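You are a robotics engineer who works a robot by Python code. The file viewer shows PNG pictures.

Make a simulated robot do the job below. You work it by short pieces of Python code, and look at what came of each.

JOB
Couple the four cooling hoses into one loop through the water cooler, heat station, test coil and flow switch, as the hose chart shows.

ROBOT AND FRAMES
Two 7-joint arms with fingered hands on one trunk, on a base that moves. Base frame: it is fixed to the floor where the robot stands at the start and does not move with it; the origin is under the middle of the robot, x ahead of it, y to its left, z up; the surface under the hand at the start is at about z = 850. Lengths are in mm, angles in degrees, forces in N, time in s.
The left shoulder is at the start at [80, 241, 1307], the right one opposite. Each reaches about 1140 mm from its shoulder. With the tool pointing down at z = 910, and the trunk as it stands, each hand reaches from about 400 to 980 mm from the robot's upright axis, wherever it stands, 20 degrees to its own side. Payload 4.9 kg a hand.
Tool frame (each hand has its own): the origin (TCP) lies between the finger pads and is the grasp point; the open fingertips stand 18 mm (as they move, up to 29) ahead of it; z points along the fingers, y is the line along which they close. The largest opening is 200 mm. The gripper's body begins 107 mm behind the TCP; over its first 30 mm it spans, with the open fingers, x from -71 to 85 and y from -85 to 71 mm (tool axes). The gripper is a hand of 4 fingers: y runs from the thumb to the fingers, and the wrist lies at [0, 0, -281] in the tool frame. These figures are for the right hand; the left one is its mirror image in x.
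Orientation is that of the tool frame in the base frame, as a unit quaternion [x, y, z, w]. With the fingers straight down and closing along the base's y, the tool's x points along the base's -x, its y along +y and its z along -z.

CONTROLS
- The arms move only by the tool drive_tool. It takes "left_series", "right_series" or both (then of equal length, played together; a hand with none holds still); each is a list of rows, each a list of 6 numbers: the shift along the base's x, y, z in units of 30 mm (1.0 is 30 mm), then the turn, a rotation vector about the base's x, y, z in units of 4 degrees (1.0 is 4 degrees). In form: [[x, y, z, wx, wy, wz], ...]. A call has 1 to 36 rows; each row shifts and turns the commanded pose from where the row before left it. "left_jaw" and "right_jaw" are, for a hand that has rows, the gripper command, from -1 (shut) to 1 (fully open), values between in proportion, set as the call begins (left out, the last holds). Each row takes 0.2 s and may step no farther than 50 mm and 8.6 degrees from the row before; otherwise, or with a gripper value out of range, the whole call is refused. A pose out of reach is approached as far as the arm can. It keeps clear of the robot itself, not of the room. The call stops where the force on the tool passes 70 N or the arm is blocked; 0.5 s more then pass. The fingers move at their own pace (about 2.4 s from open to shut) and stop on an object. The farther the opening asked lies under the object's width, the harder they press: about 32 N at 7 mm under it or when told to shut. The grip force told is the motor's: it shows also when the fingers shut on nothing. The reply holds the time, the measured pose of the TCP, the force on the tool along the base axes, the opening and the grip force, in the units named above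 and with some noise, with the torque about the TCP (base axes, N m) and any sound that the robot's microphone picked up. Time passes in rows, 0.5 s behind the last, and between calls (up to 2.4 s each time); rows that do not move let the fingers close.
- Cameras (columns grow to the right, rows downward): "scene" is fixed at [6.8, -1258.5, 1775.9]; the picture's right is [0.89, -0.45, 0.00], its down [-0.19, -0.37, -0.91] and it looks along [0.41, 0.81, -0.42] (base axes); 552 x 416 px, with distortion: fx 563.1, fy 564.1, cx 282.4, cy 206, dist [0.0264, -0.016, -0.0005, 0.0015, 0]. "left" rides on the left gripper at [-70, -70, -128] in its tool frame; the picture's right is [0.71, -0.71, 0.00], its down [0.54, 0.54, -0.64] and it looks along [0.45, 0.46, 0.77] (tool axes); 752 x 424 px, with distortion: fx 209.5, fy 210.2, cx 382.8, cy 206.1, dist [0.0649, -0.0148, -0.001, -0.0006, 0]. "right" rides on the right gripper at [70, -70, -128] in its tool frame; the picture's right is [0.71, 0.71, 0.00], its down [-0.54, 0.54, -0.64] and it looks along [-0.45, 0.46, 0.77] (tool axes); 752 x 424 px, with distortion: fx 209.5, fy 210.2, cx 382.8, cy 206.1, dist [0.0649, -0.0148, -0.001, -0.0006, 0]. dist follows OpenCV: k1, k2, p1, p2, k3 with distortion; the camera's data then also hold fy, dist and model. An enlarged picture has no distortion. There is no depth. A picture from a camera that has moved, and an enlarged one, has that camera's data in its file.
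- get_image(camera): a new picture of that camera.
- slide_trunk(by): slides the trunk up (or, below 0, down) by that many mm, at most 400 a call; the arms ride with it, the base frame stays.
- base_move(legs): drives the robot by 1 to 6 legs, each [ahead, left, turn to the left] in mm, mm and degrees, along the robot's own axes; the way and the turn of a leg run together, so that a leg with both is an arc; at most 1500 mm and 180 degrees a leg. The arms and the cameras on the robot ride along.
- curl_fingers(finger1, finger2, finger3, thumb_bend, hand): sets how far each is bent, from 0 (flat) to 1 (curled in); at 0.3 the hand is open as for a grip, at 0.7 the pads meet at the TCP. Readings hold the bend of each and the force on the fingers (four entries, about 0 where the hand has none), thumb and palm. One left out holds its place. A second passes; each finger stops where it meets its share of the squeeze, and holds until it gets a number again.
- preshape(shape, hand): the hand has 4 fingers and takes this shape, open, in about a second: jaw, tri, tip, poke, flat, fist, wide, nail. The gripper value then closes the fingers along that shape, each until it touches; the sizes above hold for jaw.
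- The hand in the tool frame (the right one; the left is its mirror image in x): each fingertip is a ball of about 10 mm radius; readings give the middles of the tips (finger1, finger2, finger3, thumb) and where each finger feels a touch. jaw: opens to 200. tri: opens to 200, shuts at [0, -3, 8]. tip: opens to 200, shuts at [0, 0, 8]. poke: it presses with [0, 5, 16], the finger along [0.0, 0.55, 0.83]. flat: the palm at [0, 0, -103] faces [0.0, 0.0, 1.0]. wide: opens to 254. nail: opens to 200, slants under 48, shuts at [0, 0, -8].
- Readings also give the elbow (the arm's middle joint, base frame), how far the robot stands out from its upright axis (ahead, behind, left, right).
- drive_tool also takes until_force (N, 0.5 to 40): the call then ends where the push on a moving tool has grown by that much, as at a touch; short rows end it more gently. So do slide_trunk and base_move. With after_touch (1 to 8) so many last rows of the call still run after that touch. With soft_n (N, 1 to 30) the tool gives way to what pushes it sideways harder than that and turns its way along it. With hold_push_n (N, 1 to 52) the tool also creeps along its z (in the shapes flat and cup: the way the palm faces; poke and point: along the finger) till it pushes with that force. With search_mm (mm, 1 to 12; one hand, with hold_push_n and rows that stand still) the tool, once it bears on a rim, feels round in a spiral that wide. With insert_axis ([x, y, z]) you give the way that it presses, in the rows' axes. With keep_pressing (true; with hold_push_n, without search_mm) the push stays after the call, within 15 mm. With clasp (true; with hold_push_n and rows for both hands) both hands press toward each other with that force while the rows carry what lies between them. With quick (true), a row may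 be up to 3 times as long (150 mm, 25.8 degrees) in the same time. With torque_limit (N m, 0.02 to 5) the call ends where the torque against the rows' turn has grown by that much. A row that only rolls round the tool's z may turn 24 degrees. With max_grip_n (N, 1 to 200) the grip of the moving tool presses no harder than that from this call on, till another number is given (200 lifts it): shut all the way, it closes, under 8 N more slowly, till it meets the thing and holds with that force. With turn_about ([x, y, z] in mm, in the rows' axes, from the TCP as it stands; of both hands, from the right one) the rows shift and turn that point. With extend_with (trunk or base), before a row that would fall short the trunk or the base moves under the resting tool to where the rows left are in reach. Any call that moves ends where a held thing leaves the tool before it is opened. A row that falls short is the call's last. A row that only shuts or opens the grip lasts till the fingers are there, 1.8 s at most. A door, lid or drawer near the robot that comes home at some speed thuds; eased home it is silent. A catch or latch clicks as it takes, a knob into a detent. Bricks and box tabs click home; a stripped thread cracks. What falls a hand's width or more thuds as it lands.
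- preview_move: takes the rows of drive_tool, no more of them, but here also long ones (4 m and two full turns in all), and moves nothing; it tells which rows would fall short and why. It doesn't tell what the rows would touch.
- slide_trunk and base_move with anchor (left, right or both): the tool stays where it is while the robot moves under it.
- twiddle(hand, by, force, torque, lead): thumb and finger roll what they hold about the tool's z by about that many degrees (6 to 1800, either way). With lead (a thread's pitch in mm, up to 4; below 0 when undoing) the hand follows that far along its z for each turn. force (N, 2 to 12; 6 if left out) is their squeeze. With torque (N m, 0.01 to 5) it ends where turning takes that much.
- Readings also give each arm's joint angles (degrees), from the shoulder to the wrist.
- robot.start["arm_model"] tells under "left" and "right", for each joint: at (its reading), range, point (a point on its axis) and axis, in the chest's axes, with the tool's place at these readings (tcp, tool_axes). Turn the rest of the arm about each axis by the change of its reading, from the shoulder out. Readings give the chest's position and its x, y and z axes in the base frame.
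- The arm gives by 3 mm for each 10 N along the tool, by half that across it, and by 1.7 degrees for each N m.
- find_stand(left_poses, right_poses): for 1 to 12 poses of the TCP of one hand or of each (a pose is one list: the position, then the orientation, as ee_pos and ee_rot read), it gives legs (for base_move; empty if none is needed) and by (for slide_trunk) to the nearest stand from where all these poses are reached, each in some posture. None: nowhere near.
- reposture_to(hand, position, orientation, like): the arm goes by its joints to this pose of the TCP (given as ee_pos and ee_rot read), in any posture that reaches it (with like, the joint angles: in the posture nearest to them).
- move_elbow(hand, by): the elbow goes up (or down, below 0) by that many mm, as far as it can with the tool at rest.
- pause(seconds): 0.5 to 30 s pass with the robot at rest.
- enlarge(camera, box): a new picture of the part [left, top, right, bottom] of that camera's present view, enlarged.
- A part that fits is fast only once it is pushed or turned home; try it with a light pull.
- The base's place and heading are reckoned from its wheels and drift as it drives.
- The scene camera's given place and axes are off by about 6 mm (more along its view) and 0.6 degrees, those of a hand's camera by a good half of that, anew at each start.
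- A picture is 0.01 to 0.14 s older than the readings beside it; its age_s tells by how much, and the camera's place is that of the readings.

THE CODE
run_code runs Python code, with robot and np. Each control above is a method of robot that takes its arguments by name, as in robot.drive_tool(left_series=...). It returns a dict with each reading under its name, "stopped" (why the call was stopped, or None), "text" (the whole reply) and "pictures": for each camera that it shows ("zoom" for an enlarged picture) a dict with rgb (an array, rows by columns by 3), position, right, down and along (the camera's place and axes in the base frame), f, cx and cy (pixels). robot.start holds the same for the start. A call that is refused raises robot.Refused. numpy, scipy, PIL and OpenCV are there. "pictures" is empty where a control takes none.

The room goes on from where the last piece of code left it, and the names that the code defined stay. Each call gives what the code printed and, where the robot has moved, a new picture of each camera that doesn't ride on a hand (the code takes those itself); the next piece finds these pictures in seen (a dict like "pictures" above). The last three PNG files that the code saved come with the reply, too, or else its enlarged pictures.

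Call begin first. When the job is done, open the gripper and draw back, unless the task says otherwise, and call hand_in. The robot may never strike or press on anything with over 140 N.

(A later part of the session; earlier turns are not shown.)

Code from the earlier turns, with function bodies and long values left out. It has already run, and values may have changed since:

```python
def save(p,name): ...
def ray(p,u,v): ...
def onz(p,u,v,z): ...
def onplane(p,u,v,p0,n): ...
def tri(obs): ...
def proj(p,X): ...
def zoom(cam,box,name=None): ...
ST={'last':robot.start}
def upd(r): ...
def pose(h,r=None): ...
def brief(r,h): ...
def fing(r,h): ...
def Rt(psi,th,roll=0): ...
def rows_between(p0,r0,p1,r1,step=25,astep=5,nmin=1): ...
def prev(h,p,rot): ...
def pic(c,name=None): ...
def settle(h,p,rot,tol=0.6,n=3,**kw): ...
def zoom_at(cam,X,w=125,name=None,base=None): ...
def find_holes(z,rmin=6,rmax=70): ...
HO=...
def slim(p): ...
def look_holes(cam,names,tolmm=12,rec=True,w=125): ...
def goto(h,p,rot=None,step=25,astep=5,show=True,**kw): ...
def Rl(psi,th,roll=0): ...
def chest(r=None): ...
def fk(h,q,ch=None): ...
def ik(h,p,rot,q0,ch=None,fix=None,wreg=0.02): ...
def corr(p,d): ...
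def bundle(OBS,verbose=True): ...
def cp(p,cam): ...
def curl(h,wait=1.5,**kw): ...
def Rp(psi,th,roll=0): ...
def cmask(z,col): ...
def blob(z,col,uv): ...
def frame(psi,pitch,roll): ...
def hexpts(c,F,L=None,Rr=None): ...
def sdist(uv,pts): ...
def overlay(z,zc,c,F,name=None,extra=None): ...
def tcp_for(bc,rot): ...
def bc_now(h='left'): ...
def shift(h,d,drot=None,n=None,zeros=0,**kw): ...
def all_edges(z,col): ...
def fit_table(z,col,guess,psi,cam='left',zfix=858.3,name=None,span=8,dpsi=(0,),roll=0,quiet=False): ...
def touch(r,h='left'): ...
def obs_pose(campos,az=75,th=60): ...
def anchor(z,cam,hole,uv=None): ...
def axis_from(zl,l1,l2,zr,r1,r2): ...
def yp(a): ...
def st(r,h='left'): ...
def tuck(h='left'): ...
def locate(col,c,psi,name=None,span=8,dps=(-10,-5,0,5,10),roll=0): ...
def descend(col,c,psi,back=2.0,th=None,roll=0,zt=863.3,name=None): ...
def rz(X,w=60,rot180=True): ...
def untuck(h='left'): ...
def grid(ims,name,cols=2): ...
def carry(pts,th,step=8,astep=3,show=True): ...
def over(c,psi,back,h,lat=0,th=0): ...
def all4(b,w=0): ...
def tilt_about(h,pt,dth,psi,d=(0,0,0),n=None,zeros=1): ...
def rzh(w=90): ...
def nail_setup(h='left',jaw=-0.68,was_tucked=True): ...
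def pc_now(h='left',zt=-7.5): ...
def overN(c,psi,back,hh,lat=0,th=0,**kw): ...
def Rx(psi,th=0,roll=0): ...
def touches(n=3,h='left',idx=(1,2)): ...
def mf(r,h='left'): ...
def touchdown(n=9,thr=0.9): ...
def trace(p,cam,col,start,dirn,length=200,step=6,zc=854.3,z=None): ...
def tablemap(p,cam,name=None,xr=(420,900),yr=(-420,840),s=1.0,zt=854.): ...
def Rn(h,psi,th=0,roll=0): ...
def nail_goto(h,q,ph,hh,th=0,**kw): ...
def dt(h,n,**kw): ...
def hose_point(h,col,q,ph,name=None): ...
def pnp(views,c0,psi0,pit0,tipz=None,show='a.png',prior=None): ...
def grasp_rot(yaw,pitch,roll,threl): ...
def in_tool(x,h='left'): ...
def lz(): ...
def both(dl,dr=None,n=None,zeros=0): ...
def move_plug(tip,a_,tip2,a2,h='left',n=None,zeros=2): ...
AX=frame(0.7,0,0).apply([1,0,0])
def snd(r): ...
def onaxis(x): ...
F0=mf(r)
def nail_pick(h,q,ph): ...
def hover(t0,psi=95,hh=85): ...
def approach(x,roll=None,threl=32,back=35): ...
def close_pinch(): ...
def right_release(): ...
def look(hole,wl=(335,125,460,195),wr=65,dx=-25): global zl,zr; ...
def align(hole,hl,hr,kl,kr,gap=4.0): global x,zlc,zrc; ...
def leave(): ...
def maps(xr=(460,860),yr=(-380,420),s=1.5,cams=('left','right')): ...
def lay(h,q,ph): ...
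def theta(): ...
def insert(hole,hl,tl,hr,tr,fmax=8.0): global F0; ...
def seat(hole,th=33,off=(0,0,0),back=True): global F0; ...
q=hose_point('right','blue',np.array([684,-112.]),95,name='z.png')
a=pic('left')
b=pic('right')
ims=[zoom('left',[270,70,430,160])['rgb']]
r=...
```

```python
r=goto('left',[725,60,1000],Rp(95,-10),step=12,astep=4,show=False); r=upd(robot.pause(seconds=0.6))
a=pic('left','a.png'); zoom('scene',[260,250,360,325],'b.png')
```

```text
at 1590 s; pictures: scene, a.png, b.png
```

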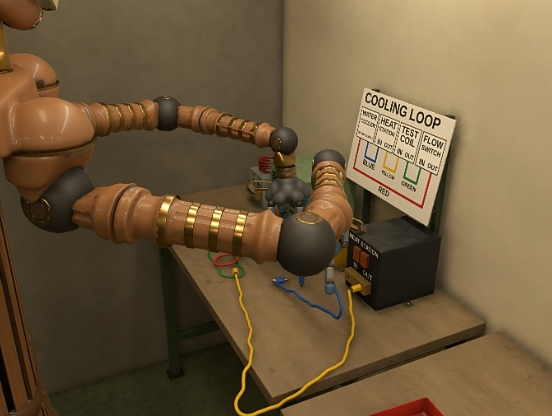

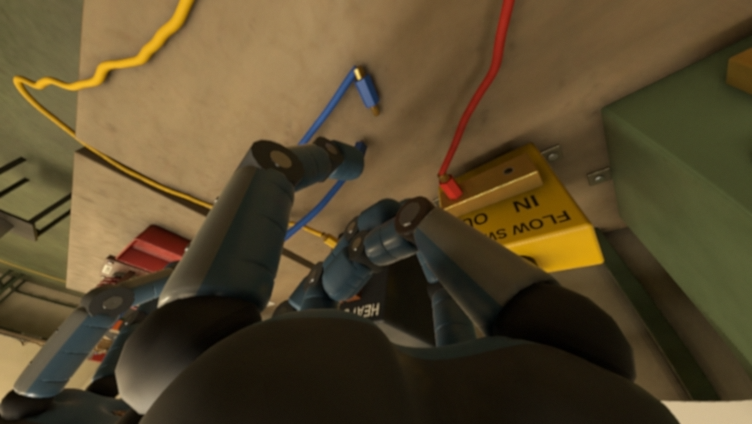

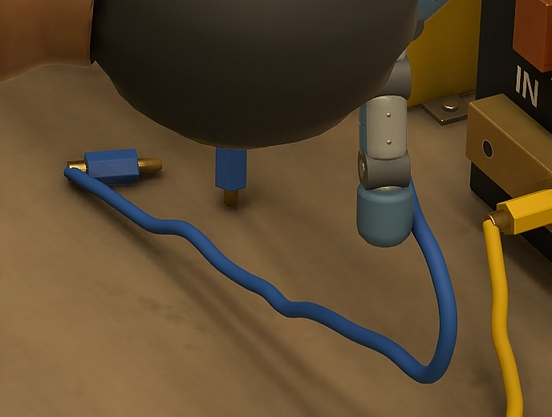

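```python
r=nail_goto('right',[705,-150],72,172,10,step=5,astep=2)
r=nail_goto('right',[705,-205],72,140,10,step=5,astep=2); r=upd(robot.pause(seconds=0.6))
r=curl('right',2,finger3=0.45); st(r,'right')
r=hover(np.array([705,-10,852.5]),95,105)
a=pic('left','c.png'); zl=zoom_at('left',[700,-30,872],w=150,name='a.png'); zoom('scene',[260,250,360,325],'b.png')
p0,r0=pose('right'); print(p0,[ (p0+r0.apply(t)).round() for t in ST['last']['right_fingertips']])
```

```text
t 1598.3 bend [0.23, 0.73, 0.31, 0.65] ff [0.0, 0.0, 0.1, 0.0, 0.1] tips [[121.1, 0.5, 4.0], [0.3, 12.7, -6.4], [-107.2, 0.0, 9.8], [0.8, -10.0, -6.7]] [] F [-0.09, 0.13, -0.77] 
[ 704.7 -202.3  985. ] [array([ 667., -315.,  960.]), array([ 692., -200.,  991.]), array([ 739., -101.,  994.]), array([ 714., -207.,  991.])]
at 1602 s; pictures: scene, c.png, a.png, b.png
```

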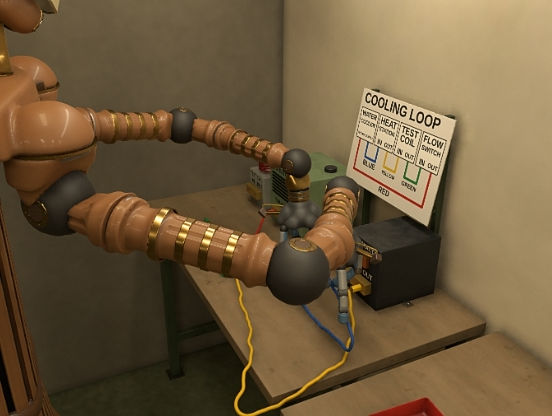

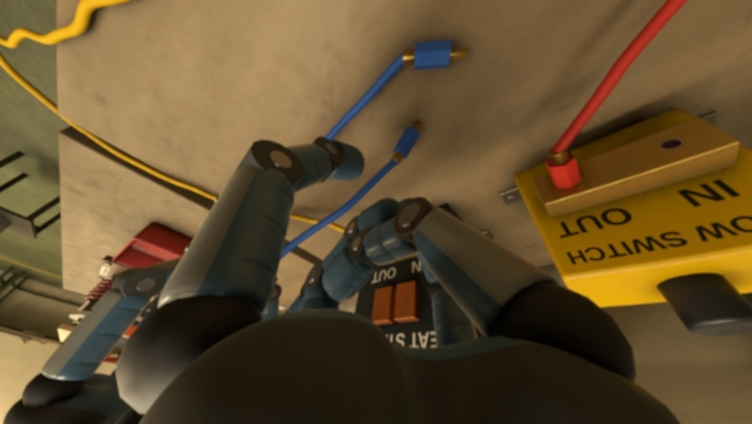

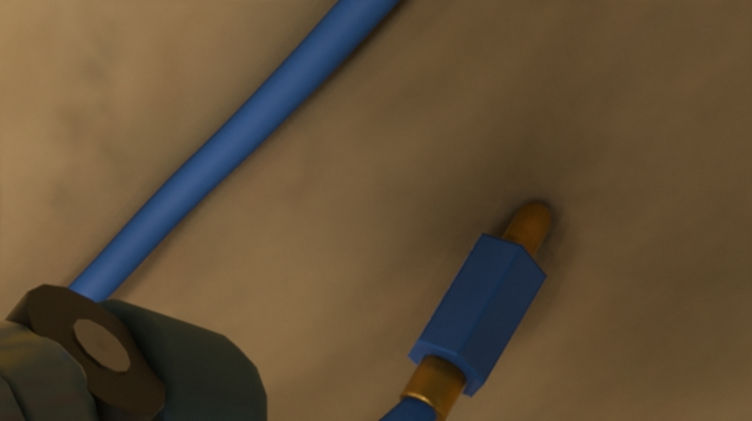

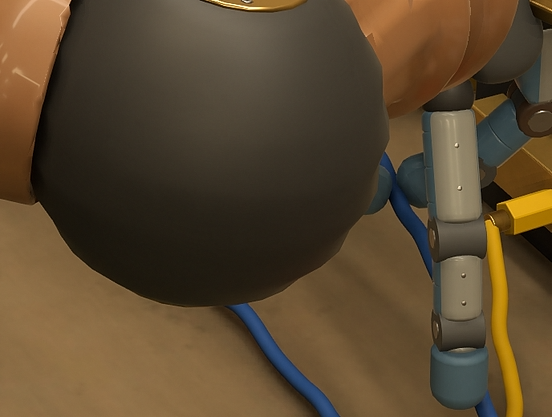

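```python
x=pnp([(zl,cp(zl,'left'),dict(front=[None,(484,233),(521,245),(546,276)],rear=[(408,355),(418,340),(460,352),(483,382),(471,397)],tip=(537,215),joint=(423,406)))],np.array([715,-25,872.]),100,-45,tipz=852.5,show='b.png')
r=upd(robot.pause(seconds=1)); p0,r0=pose('right'); print([ (p0+r0.apply(t)).round() for t in r['right_fingertips']])
```

```text
pose c [732.6 -27.  874.3] yaw 96.2 pitch -54.5 roll 10.4 rms 1.3 tip [730.8 -10.9 851.5]
[array([ 667., -315.,  960.]), array([ 692., -200.,  991.]), array([ 739., -101.,  994.]), array([ 714., -207.,  991.])]
at 1603 s; pictures: scene, b.png
```

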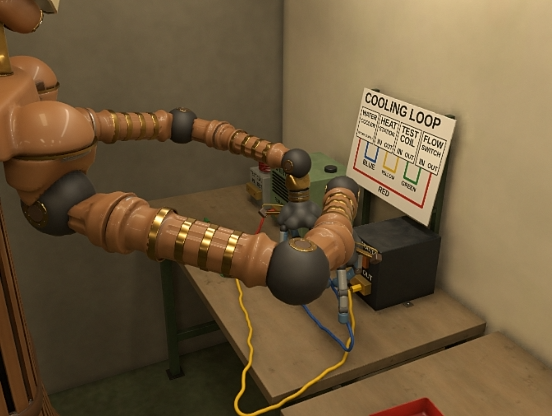

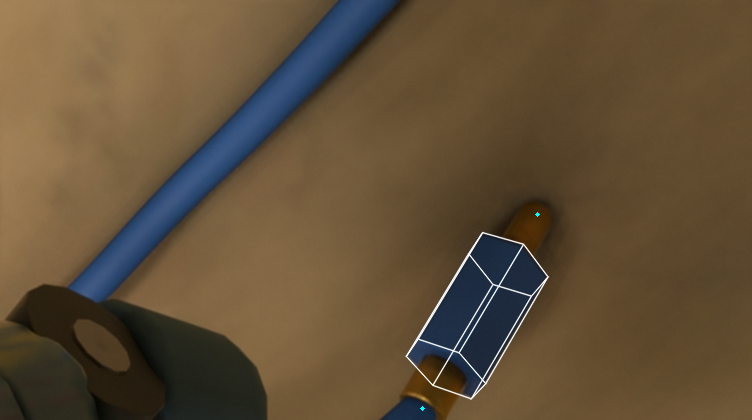

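```python
G,z1,z2=approach(x)
```

```text
roll -19.579104787826147 toolz [ 0.3 -0.3 -0.9]
t 1609.2 bend [0.63, 0.87, 0.63, 1.0] ff [0.0, 0.0, 0.1, 0.0, 0.1] tips [[-25.6, -0.3, 7.5], [-0.4, -7.7, -31.7], [27.0, 0.2, 8.1], [-0.2, 34.3, -56.0]] [] F [0.31, 0.0, -0.09] 
err [ 0.2 -0.7  0.3]
at 1609 s; pictures: scene, a.png
```

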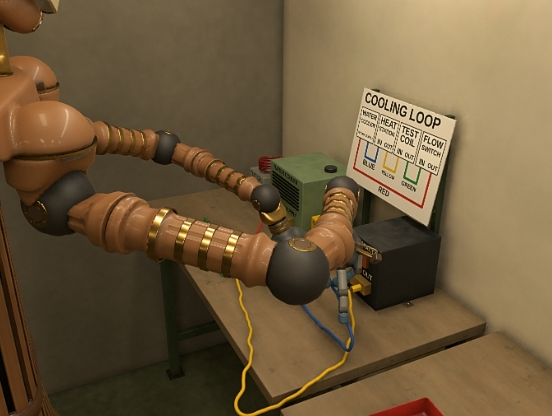

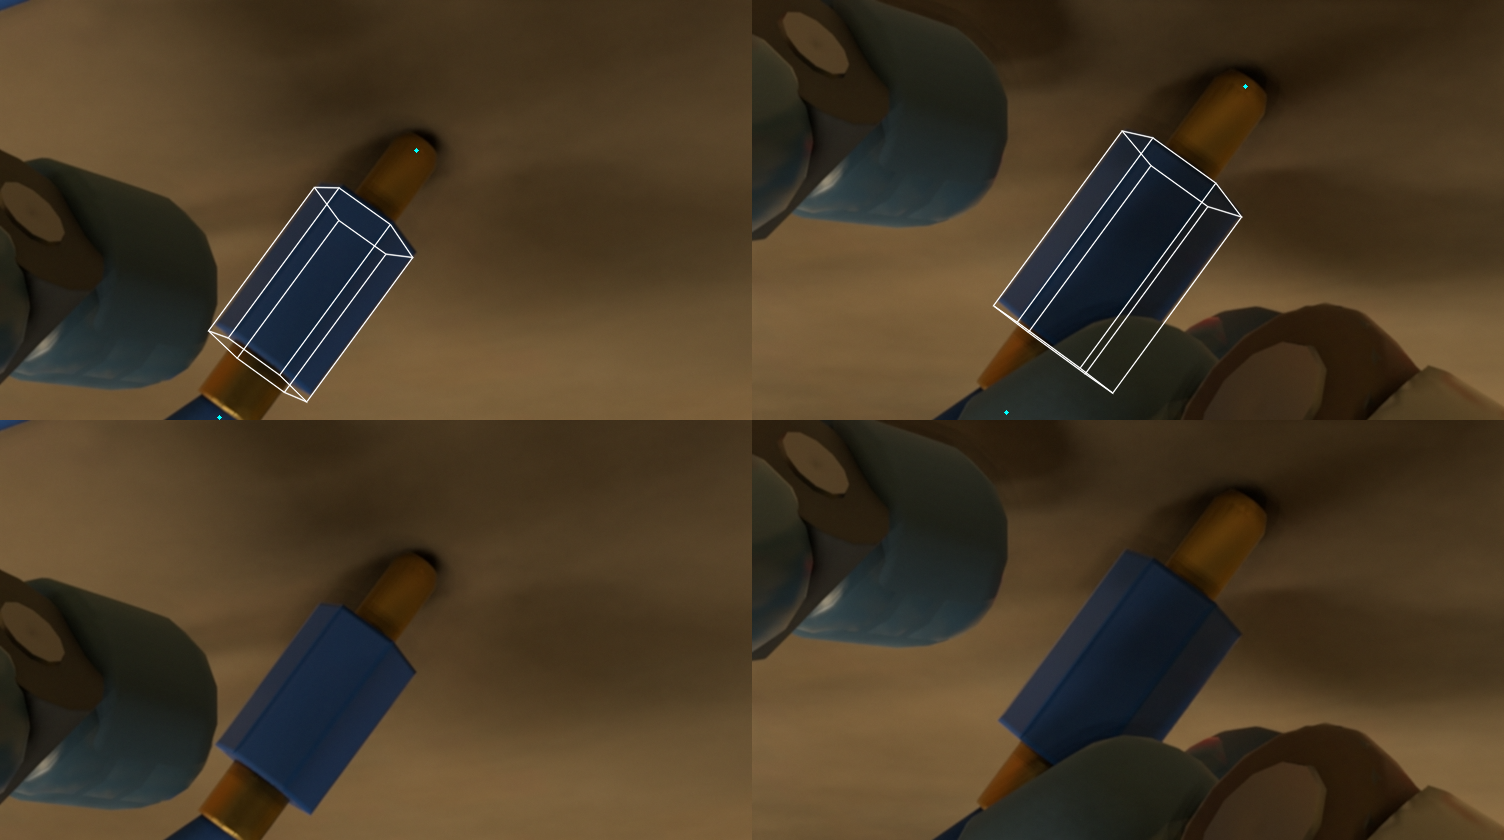

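```python
r=close_pinch(); z3=zoom('left',[325,145,450,215],'b.png')
r=shift('left',[0,5,25],n=4,zeros=1); st(r)
assert r['left_finger forces'][0]>3
r=shift('right',[-5,-15,-55],n=6,zeros=1); r=curl('right',1,finger2=0.66,thumb_bend=0.55); st(r,'right')
r=shift('right',[-30,-50,120],n=9,zeros=1); r=shift('right',[-20,-70,10],n=5); r=upd(robot.preshape(shape='fist',hand='right')); st(r,'left')
p_,q_=obs_pose([748,-450,1025]); r=goto('right',p_,q_,step=20,astep=4)
r=shift('left',[-15,0,45],n=5,zeros=0)
r=carry([(720,-45,950,60),(735,-75,935,25),(750,-93,922,0.7),(783,-93,911,0.7)],31,step=8,astep=3); r=upd(robot.pause(seconds=0.6))
look('hIN')
```

```text
t 1612.5 bend [0.68, 0.87, 0.67, 1.0] ff [5.2, 0.0, 5.1, 0.0, 0.0] tips [[-15.2, -0.1, 7.4], [0.2, -8.4, -31.4], [17.0, 0.2, 8.5], [-0.4, 34.1, -55.6]] ['left_touch: [[-6.1, 0.1, 7.4], -, [8.9, -0.4, 8.3], -]'] F [0.0, -0.34, 0.28] 
t 1614.3 bend [0.67, 0.87, 0.66, 1.0] ff [5.8, 0.0, 5.9, 0.1, 0.1] tips [[-15.2, 0.3, 10.3], [0.2, -8.4, -31.4], [16.0, 0.2, 10.8], [0.1, 35.0, -55.5]] ['left_touch: [[-8.0, -0.5, 10.6], -, [9.4, 0.2, 9.6], -]'] F [0.0, -0.08, 0.36] 
t 1615.5 bend [0.67, 0.87, 0.66, 1.0] ff [5.6, 0.1, 5.9, 0.0, 0.0] tips [[-15.2, 0.3, 10.3], [-0.1, -7.7, -32.0], [15.7, -1.2, 10.5], [0.1, 35.0, -55.5]] ['left_touch: [[-7.2, 0.4, 10.9], -, [9.1, 0.2, 8.8], -]'] F [0.2, 0.6, -0.7] 
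t 1620.3 bend [0.22, 0.73, 0.31, 0.58] ff [0.0, 0.0, 0.1, 0.0, 0.0] tips [[121.5, -0.2, 2.9], [-0.4, 11.0, -1.3], [-107.2, 0.0, 9.8], [0.0, -32.9, -2.1]] [] F [-0.22, 0.0, 0.06] 
t 1625.9 bend [0.67, 0.87, 0.66, 1.0] ff [5.8, 0.0, 5.7, 0.0, 0.1] tips [[-14.7, 0.4, 9.8], [-0.7, -7.7, -30.2], [16.0, -0.8, 11.2], [0.1, 35.0, -55.5]] ['left_touch: [[-7.0, -0.2, 10.2], -, [8.6, 0.0, 9.9], -]'] F [0.9, -0.5, -0.7] 
goto right pos [ 718.9 -292.2 1022.5] err [ 0.8 -1.2  0.9] aerr [ 0.2 -0.2  0.2] F [-0.7, -0.2, 0.6] stop None elbow [243.5, -587.8, 1127.9] J [71.0, 57.9, -79.9, 90.1, 111.4, -70.1, -157.5] []
t 1635.8 bend [0.67, 0.87, 0.66, 1.0] ff [5.7, 0.1, 5.6, 0.0, 0.0] tips [[-14.7, 0.4, 9.8], [-0.7, -7.7, -30.2], [16.0, -0.8, 11.2], [0.1, 35.0, -55.5]] ['left_touch: [[-6.3, 0.2, 10.1], -, [8.6, -0.1, 10.0], -]'] F [-0.4, 0.3, -1.2] 
t 1638.8 bend [0.67, 0.87, 0.66, 1.0] ff [5.8, 0.1, 5.5, 0.0, 0.0] tips [[-14.7, 0.4, 9.8], [-0.7, -7.7, -30.2], [17.2, -0.4, 11.0], [0.1, 35.0, -55.5]] ['left_touch: [[-7.1, 0.0, 9.9], -, [9.2, -0.3, 10.2], -]'] F [-0.5, -0.5, 0.4] 
t 1641.1 bend [0.67, 0.87, 0.66, 1.0] ff [6.0, 0.0, 5.5, 0.0, 0.0] tips [[-14.7, 0.4, 9.8], [-0.7, -7.7, -30.2], [15.6, 0.6, 10.1], [0.1, 35.0, -55.5]] ['left_touch: [[-6.4, -0.3, 9.7], -, [9.2, 0.5, 10.4], -]'] F [-0.1, 0.1, -0.5] 
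t 1642.6 bend [0.67, 0.87, 0.66, 1.0] ff [5.8, 0.0, 5.5, 0.1, 0.0] tips [[-14.7, 0.4, 9.8], [0.2, -8.3, -31.7], [16.3, 0.6, 11.0], [0.1, 35.0, -55.5]] ['left_touch: [[-7.4, 0.1, 10.3], -, [8.9, -0.5, 9.9], -]'] F [-0.2, -0.2, -0.7] 
[783.  -94.1 910.6] pred hole L [514.3  78.5] R [258.4 535. ]
at 1643 s; pictures: scene, b.png, a.png
```

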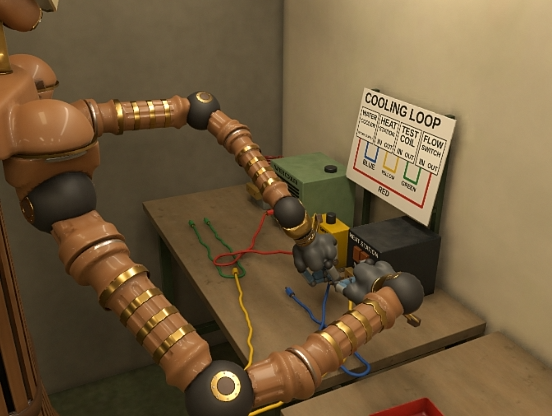

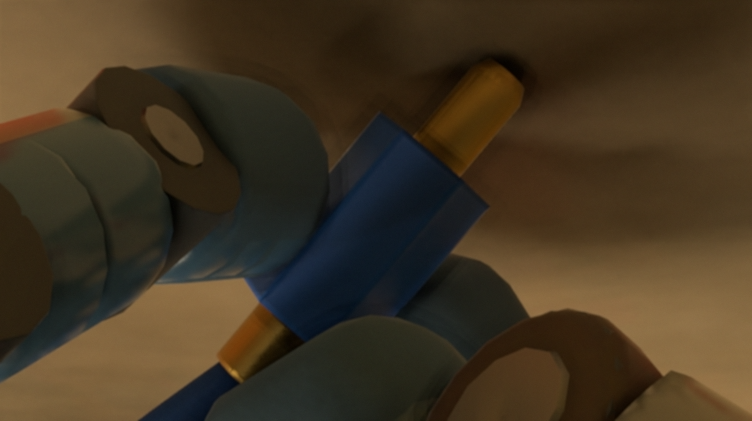

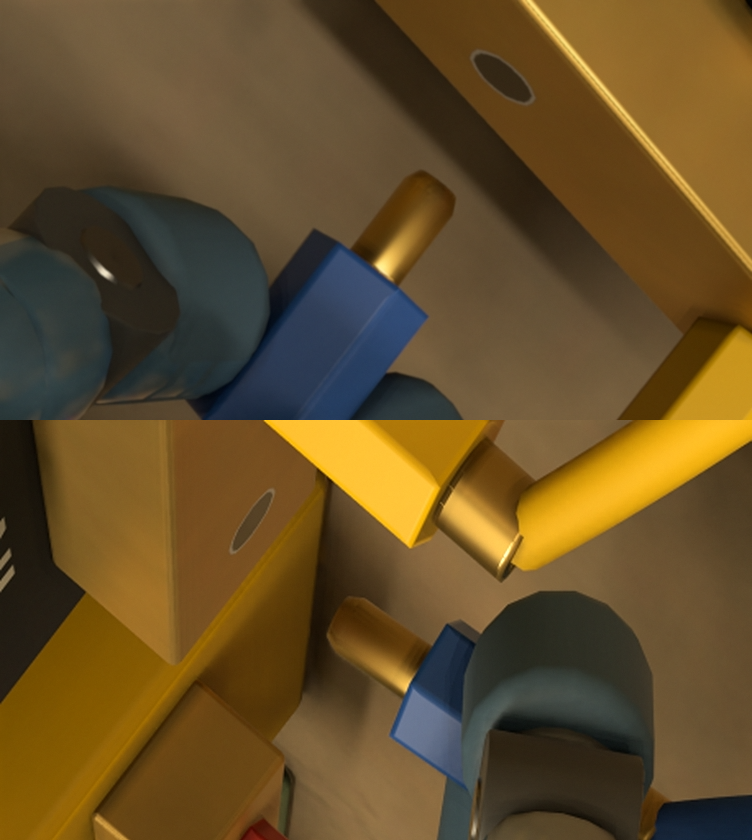

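```python
align('hIN',(503,77),(252,521),dict(front=[(315,229),(339,242),(398,286),(428,317)],tip=(433,187)),dict(tip=(343,615),c1=[(465,621),(448,623),(404,699),(390,736)]))
```

```text
left anchor uv [503  77] off [ 0.7 -1.1  0.7]
right anchor uv [252 101] off [-1.6  0.6  0.7]
pose c [788.6 -95.2 910.2] yaw 2.2 pitch 3.9 roll 26.4 rms 3.3 tip [816.5 -94.2 912.1]
pinch along -5.5  lateral(tool x) -1.3  above axis 0.8  threl 27.1 yawrel 1.5
tip-hole [-16.7  -1.2   1.8]
t 1644.7 bend [0.67, 0.87, 0.66, 1.0] ff [5.8, 0.0, 5.6, 0.1, 0.1] tips [[-14.7, 0.4, 9.8], [0.2, -8.0, -31.1], [16.3, 0.6, 11.0], [0.1, 35.0, -55.5]] ['left_touch: [[-7.5, 0.0, 10.3], -, [8.8, 0.0, 10.2], -]'] F [-0.05, 0.11, -0.61] 
[794.2 -92.7 911.2] pred hole L [506.  157.4] R [329.7 598.9]
at 1645 s; pictures: scene, b.png, a.png
```

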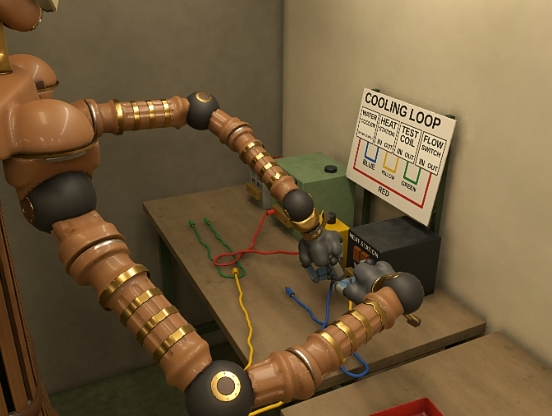

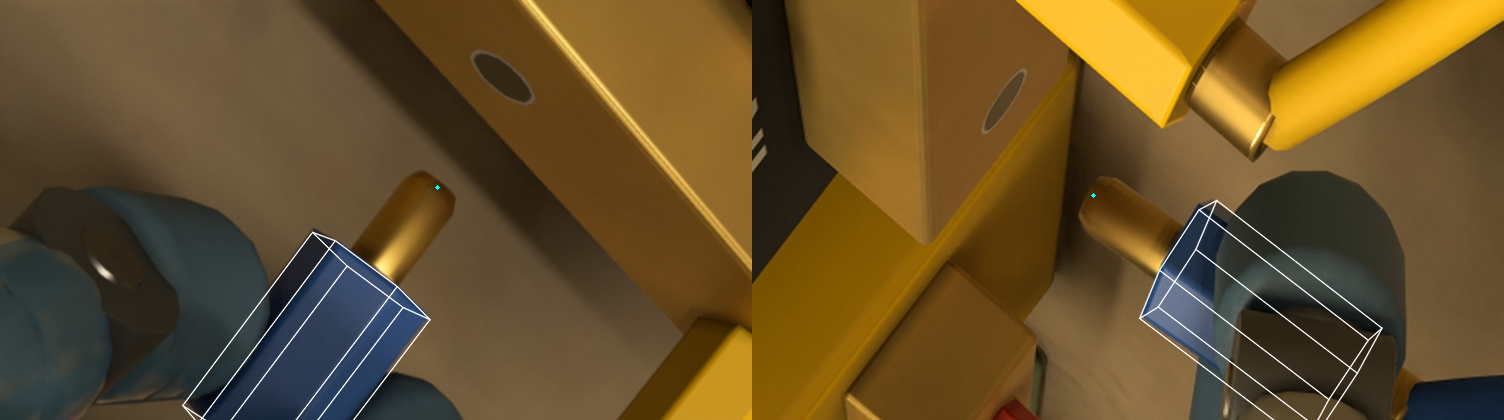

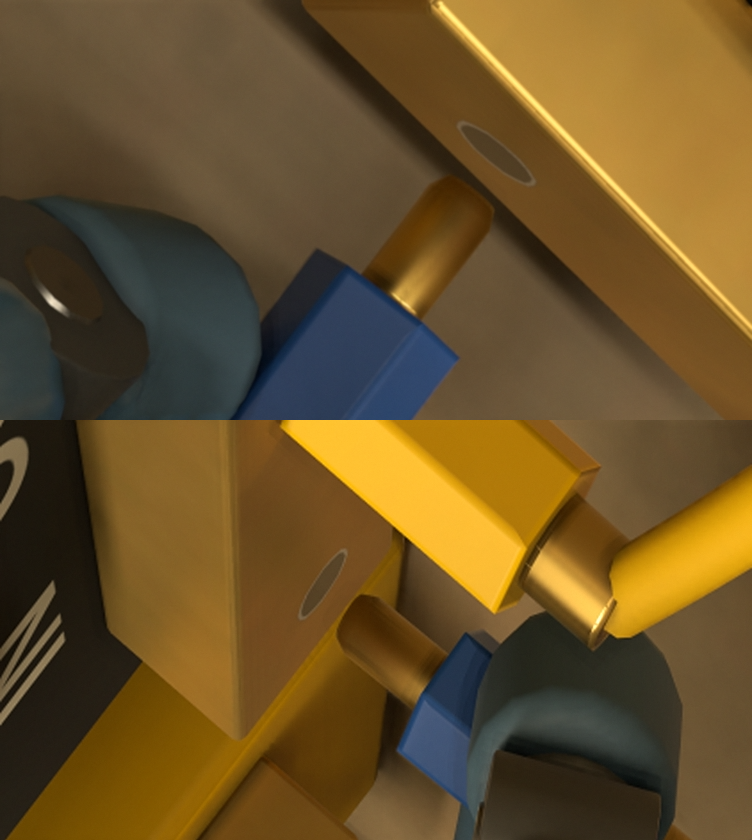

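```python
print(insert('hIN',(496,153),(469,196),(323,584),(353,614),fmax=7.5))
```

```text
left anchor uv [496 153] off [ 0.3 -1.   0.5]
right anchor uv [323 164] off [-1.6  0.6  0.7]
tip-hole [-5.1 -0.4  0.4] [0.1 0.1] theta 26.908596122756084
s-g -2.1 [ 3.  -0.3 -2.1] [-0.5 -0.1 -0.1] [5.7, 0.1, 5.7] []
s-g 0.9 [ 8.1 -1.6 -2.5] [-0.4  0.1 -0.1] [5.8, 0.0, 5.6] []
s-g 3.9 [ 9.4  1.8 -1.5] [-1.7 -0.  -0.4] [5.8, 0.1, 6.0] []
s-g 6.9 [11.6 -1.1 -1.3] [-4.5  0.2 -0.2] [6.3, 0.1, 6.0] []
s-g 9.9 [13.2 -0.3 -0.9] [-6.8 -0.4  0.2] [6.4, 0.0, 6.4] []
leaned [-3.8  0.1 -0.7]
s-g 12.9 [16.7 -0.8  0.6] [-7.3  0.9 -0. ] [7.1, 0.0, 5.8] []
s-g 15.9 [19.3 -0.7 -1.4] [-8.7  1.5  0.7] [7.6, 0.1, 5.7] []
[814.6 -92.3 910.3] pred hole L [362.3 203.4] R [279.8 553.1]
True
at 1657 s; pictures: scene, a.png
```

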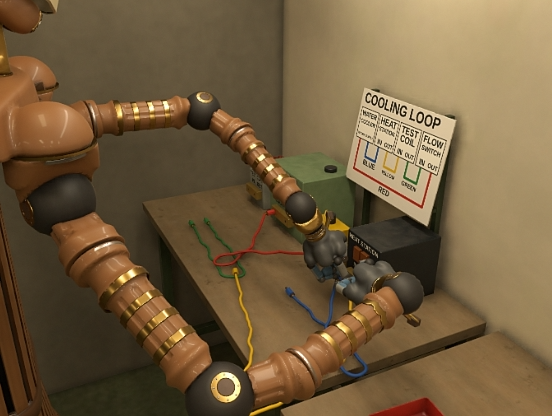

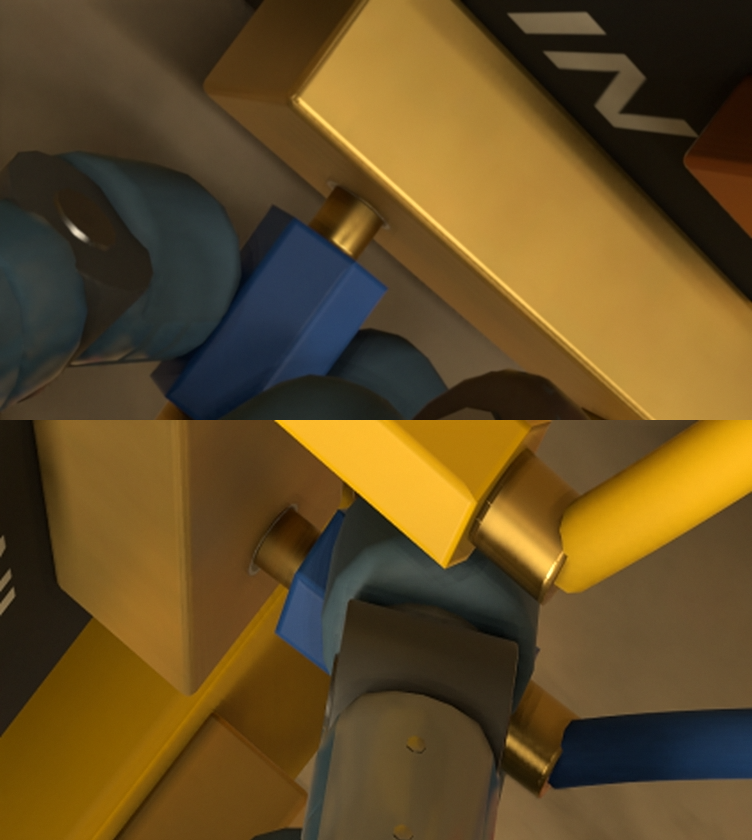

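```python
def seat(hole,th=35,off=(0,0,0),back=True,op=0.645):
    global F0
    if back:
        r=shift('left',-AX*8,n=3,zeros=2); print('eased',mf(r)-F0)
        r=curl('left',0.5,finger1=op,finger3=op)
    rot=Rp(0.7,th); tgt=HO[hole]-41.5*AX+np.array(off)+[0,0,0.5]-rot.apply([0,-1,10])
    r=goto('left',tgt,rot,step=5,astep=2,show=False); r=upd(robot.pause(seconds=0.6)); F0=mf(r); p1,_=pose('left'); print('err',p1-tgt,r['left_finger forces'])
    r=curl('left',0,finger1=0.665,finger3=0.665); r=curl('left',0,finger1=0.685,finger3=0.685); r=curl('left',1,finger1=0.74,finger3=0.74); st(r)
    ims=[zoom('left',[335,125,460,195])['rgb'],zoom_at('right',HO[hole]+[-20,0,0],w=60)['rgb']]
    snapped=False; mv=np.zeros(3)
    for i in range(11):
        f=mf(r)-F0; lat=np.clip(f*0.3,-1.2,1.2); lat[0]=0; d=AX*5+lat; mv+=d; fp=f
        r=shift('left',d,n=3,zeros=2); f=mf(r)-F0; print(bc_now(),f,r['left_finger forces'],snd(r))
        if snd(r): snapped=True
        if snapped or f[0]<-46 or r['stopped'] or (i>1 and f[0]>fp[0]+3): break
    r=shift('left',-mv+(AX*6 if snapped else 0),n=6,zeros=2); print('eased / light pull',mf(r)-F0)
    r=curl('left',0.5,finger1=op,finger3=op)
    ims+=[zoom('left',[335,125,460,195])['rgb'],zoom_at('right',HO[hole]+[-20,0,0],w=60)['rgb']]
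    grid(ims,'a.png',cols=2); return snapped
print(seat('hIN',th=37,off=(0,0.5,0)))
```

```text
eased [ 0.3  0.3 -0.6]
err [-0.3  2.   2.4] [0.0, 0.0, 0.0, 0.0, 0.1, 0.1]
t 1667.1 bend [0.7, 0.87, 0.69, 1.0] ff [6.1, 0.1, 4.5, 0.0, 0.1] tips [[-11.1, -0.2, 8.3], [0.3, -7.7, -31.7], [11.6, 0.2, 8.0], [0.1, 35.0, -55.5]] ['left_touch: [[-5.0, 1.4, 10.2], -, [4.7, 1.1, 9.7], -]'] F [-0.38, -0.09, 0.05] 
[792.2 -91.  912.8] [-5.7  0.8  1.9] [7.1, 0.0, 5.6, 0.0, 0.0, 0.1] []
[794.8 -92.8 913.4] [-11.2   2.7   2.6] [9.1, 0.0, 6.1, 0.1, 0.1, 0.0] []
[797.9 -91.1 914. ] [-14.7   1.3   2.8] [8.8, 0.0, 7.9, 0.1, 0.0, 0.0] []
[800.4 -92.4 914.2] [-21.    2.5   3.2] [11.2, 0.1, 9.8, 0.1, 0.0, 0.1] []
[803.7 -93.3 915.7] [-25.4   0.2   2.9] [10.5, 0.0, 12.8, 0.0, 0.0, 0.1] []
[804.9 -92.7 916.7] [-29.7   1.1   3.7] [12.7, 0.0, 14.1, 0.0, 0.0, 0.0] []
[811.3 -92.6 918.8] [-28.9   1.4   7.2] [13.7, 0.0, 16.3, 0.0, 0.0, 0.0] ['heard: snap']
eased / light pull [2.7 0.  2.5]
True
at 1682 s; pictures: scene, a.png
```

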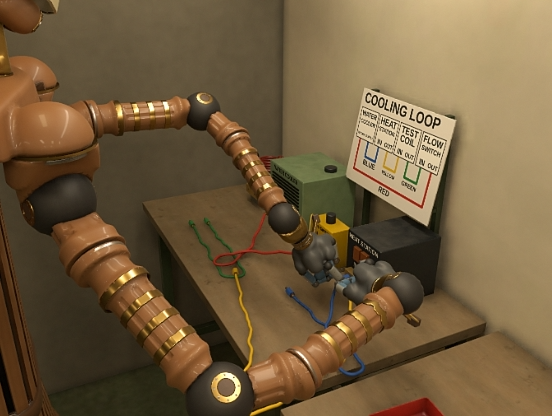

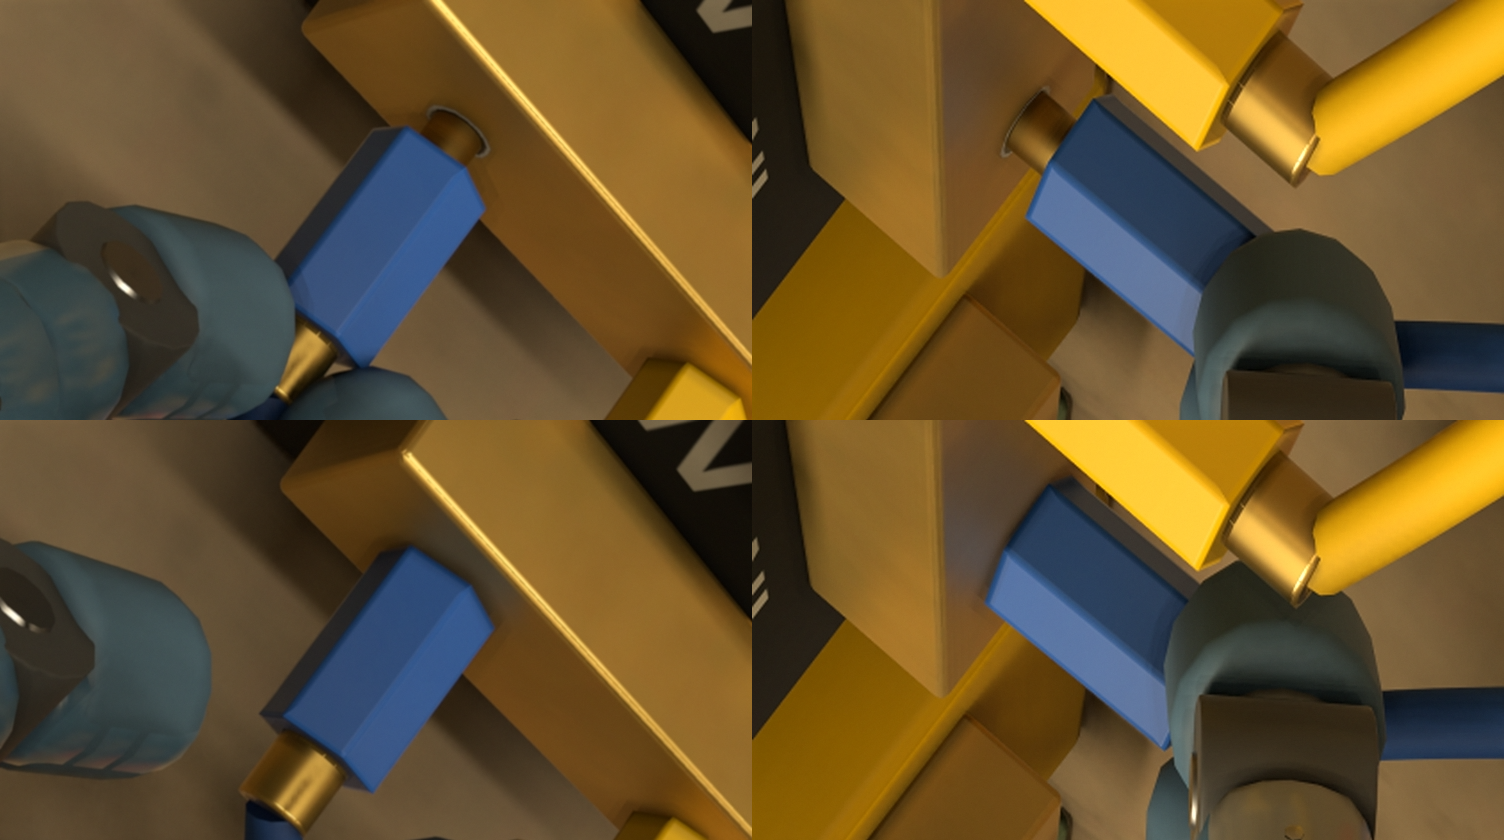

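```python
def leave():
    r=shift('left',[-15,0,45],n=5,zeros=0); r=curl('left',0,finger1=0.62,finger3=0.62); r=shift('left',[-55,20,60],n=5,zeros=1); return r
r=leave()
r=goto('left',[690,100,1030],Rp(90,-5),step=20,astep=4,show=False)
r=goto('right',[640,-330,1060],Rt(85,10),step=20,astep=4,show=False)
r=upd(robot.preshape(shape='nail',hand='right')); r=dt('right',8,jaw=-0.74,max_grip_n=5)
r=goto('right',[600,-330,1030],Rt(85,0),step=20,astep=4,show=False)
ps=maps(yr=(-480,260)); zoom('scene',[230,260,430,410],'c.png')
```

```text
at 1702 s; pictures: scene, b.png, a.png, c.png
```

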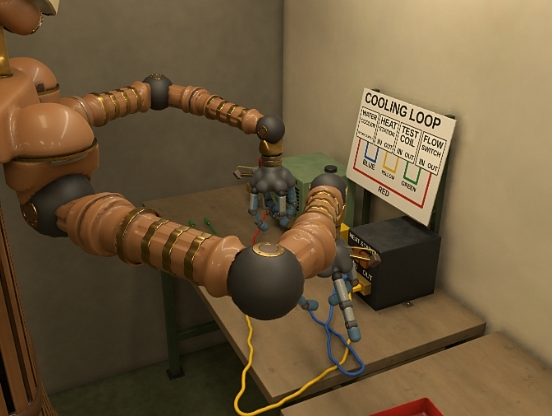

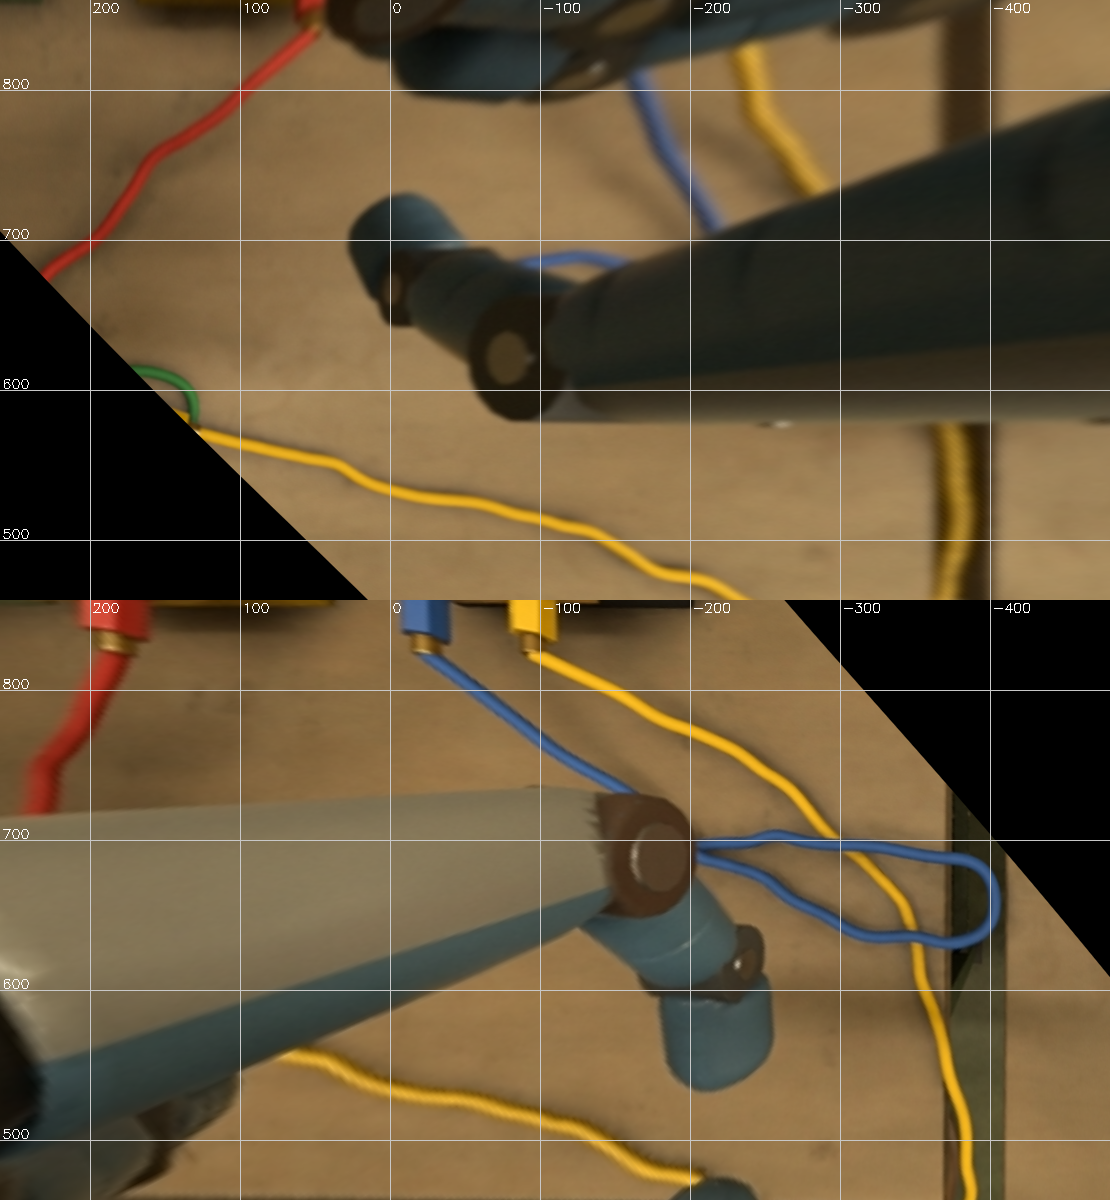

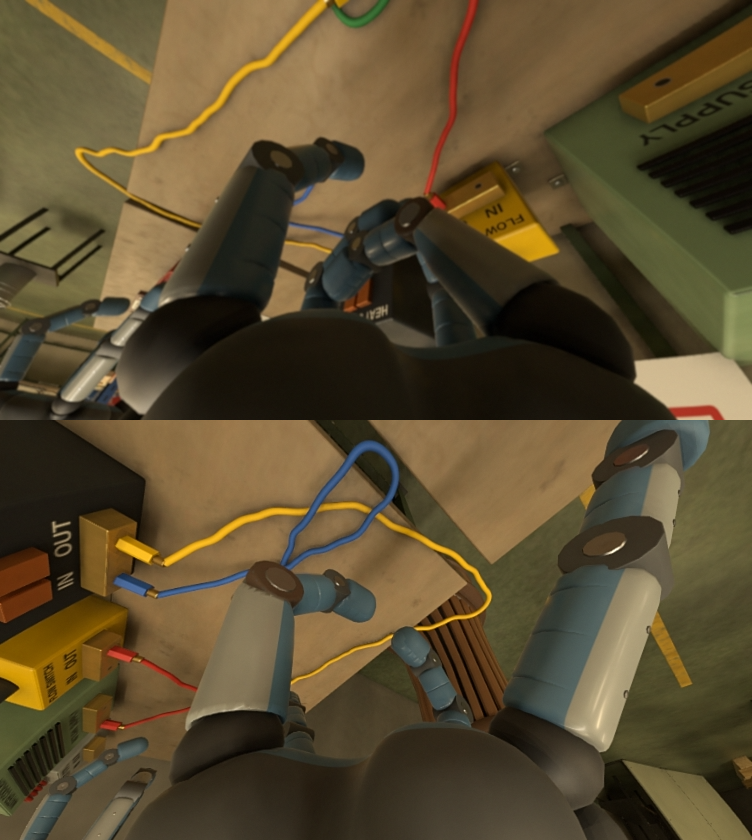

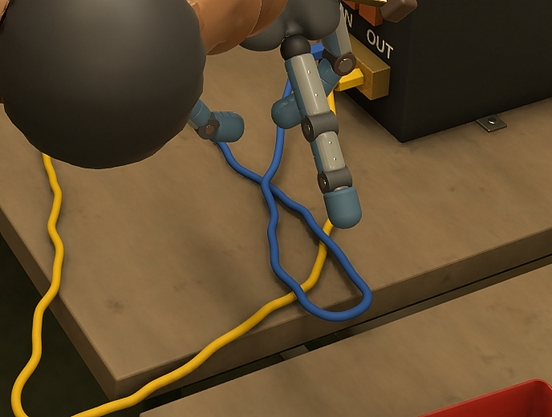

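```python
r=goto('left',[660,330,1060],Rp(90,-10),step=20,astep=4,show=False)
r=goto('right',[670,-130,990],Rt(80,0),show=False); r=upd(robot.pause(seconds=0.5))
b=pic('right'); tablemap(b,'right','b.png',xr=(540,820),yr=(-320,160),s=2)
r=nail_goto('right',[686,-110],80,60,step=12); r=upd(robot.pause(seconds=0.5))
q=hose_point('right','blue',np.array([687,-110.]),92,name='z.png'); print(q); pic('right','a.png')
```

```text
hose [[-8.0, -3.5, 7.5], [-4.0, -3.4, 7.4], [0.0, -2.9, 7.6], [4.0, -2.4, 7.6], [8.0, -2.0, 7.6]]
[ 689.8 -109.9  854.3]
at 1711 s; pictures: scene, b.png, z.png, a.png
```

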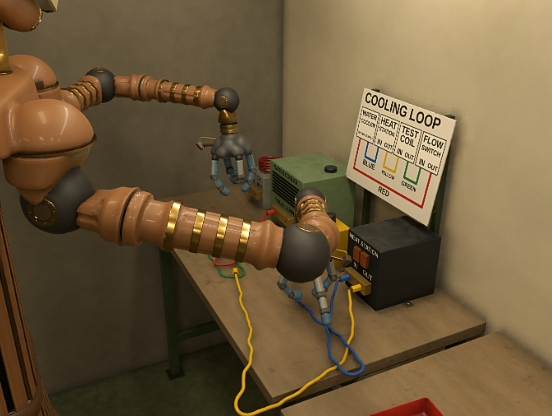

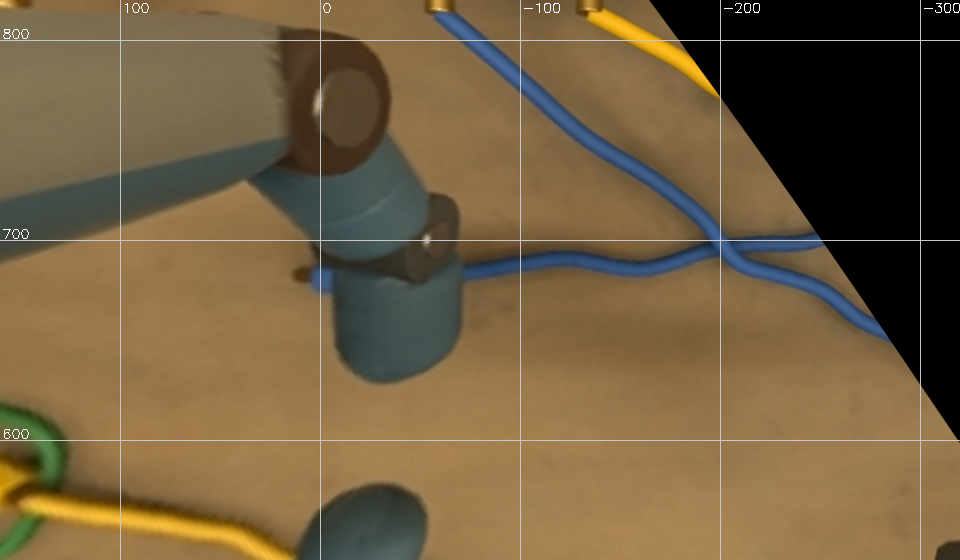

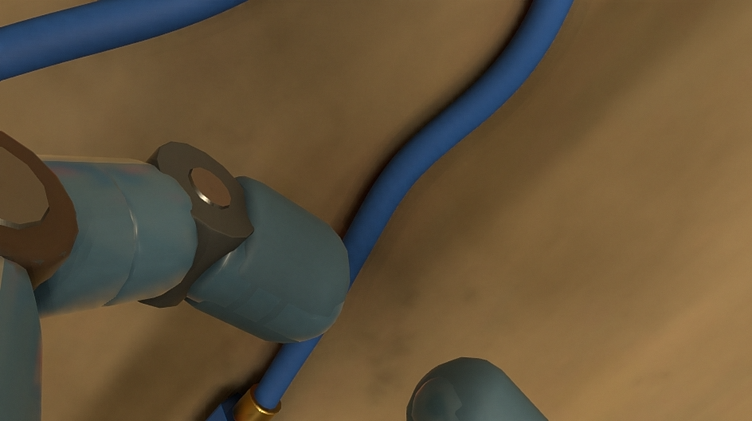

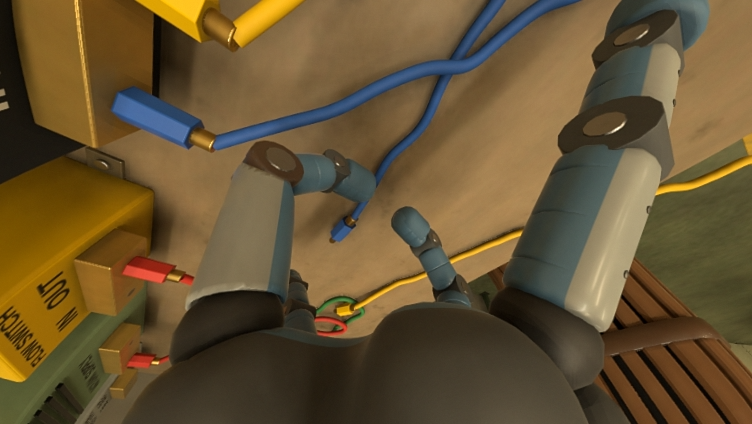

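```python
r=nail_pick('right',np.array([685.,-76.]),75)
r=nail_goto('right',[660,-10],80,45,step=8,astep=2)
r=nail_goto('right',[655,60],85,45,step=8,astep=2); s1=zoom('scene',[230,240,410,375])
r=lay('right',[660,60],85)
r=goto('right',[640,-130,1000],Rt(80,0),show=False); r=upd(robot.pause(seconds=0.6))
ps=maps(xr=(460,860),yr=(-400,260),cams=('right',)); zoom('scene',[230,240,410,375],'c.png')
```

```text
pre [684.3 -78.3 864.7] [ 0.2 -0.3  0.1]
press [683.9 -78.5 858.3] [-0.1  0.   0.9]
press [684.  -78.3 858.4] [ 0.  -0.1  3.1]
t 1720.4 bend [0.13, 0.74, 0.11, 0.64] ff [3.0, 0.0, 2.5, 0.0, 0.0] tips [[135.0, -0.8, -6.1], [-0.2, 11.7, -6.7], [-137.4, 0.4, -4.5], [0.3, -11.8, -6.5]] ['right_touch: [[134.7, -0.3, 2.8], -, [-137.3, -0.4, 3.2], -]'] F [0.05, 0.16, 3.84] 
t 1722.7 bend [0.22, 0.74, 0.14, 0.64] ff [0.0, 0.0, 0.0, 0.0, 0.0] tips [[120.8, -0.1, 3.9], [-0.2, 11.7, -6.7], [-132.8, -0.3, -1.8], [0.3, -11.8, -6.5]] [] F [0.19, -0.26, -0.15]
at 1735 s; pictures: scene, b.png, a.png, c.png
```

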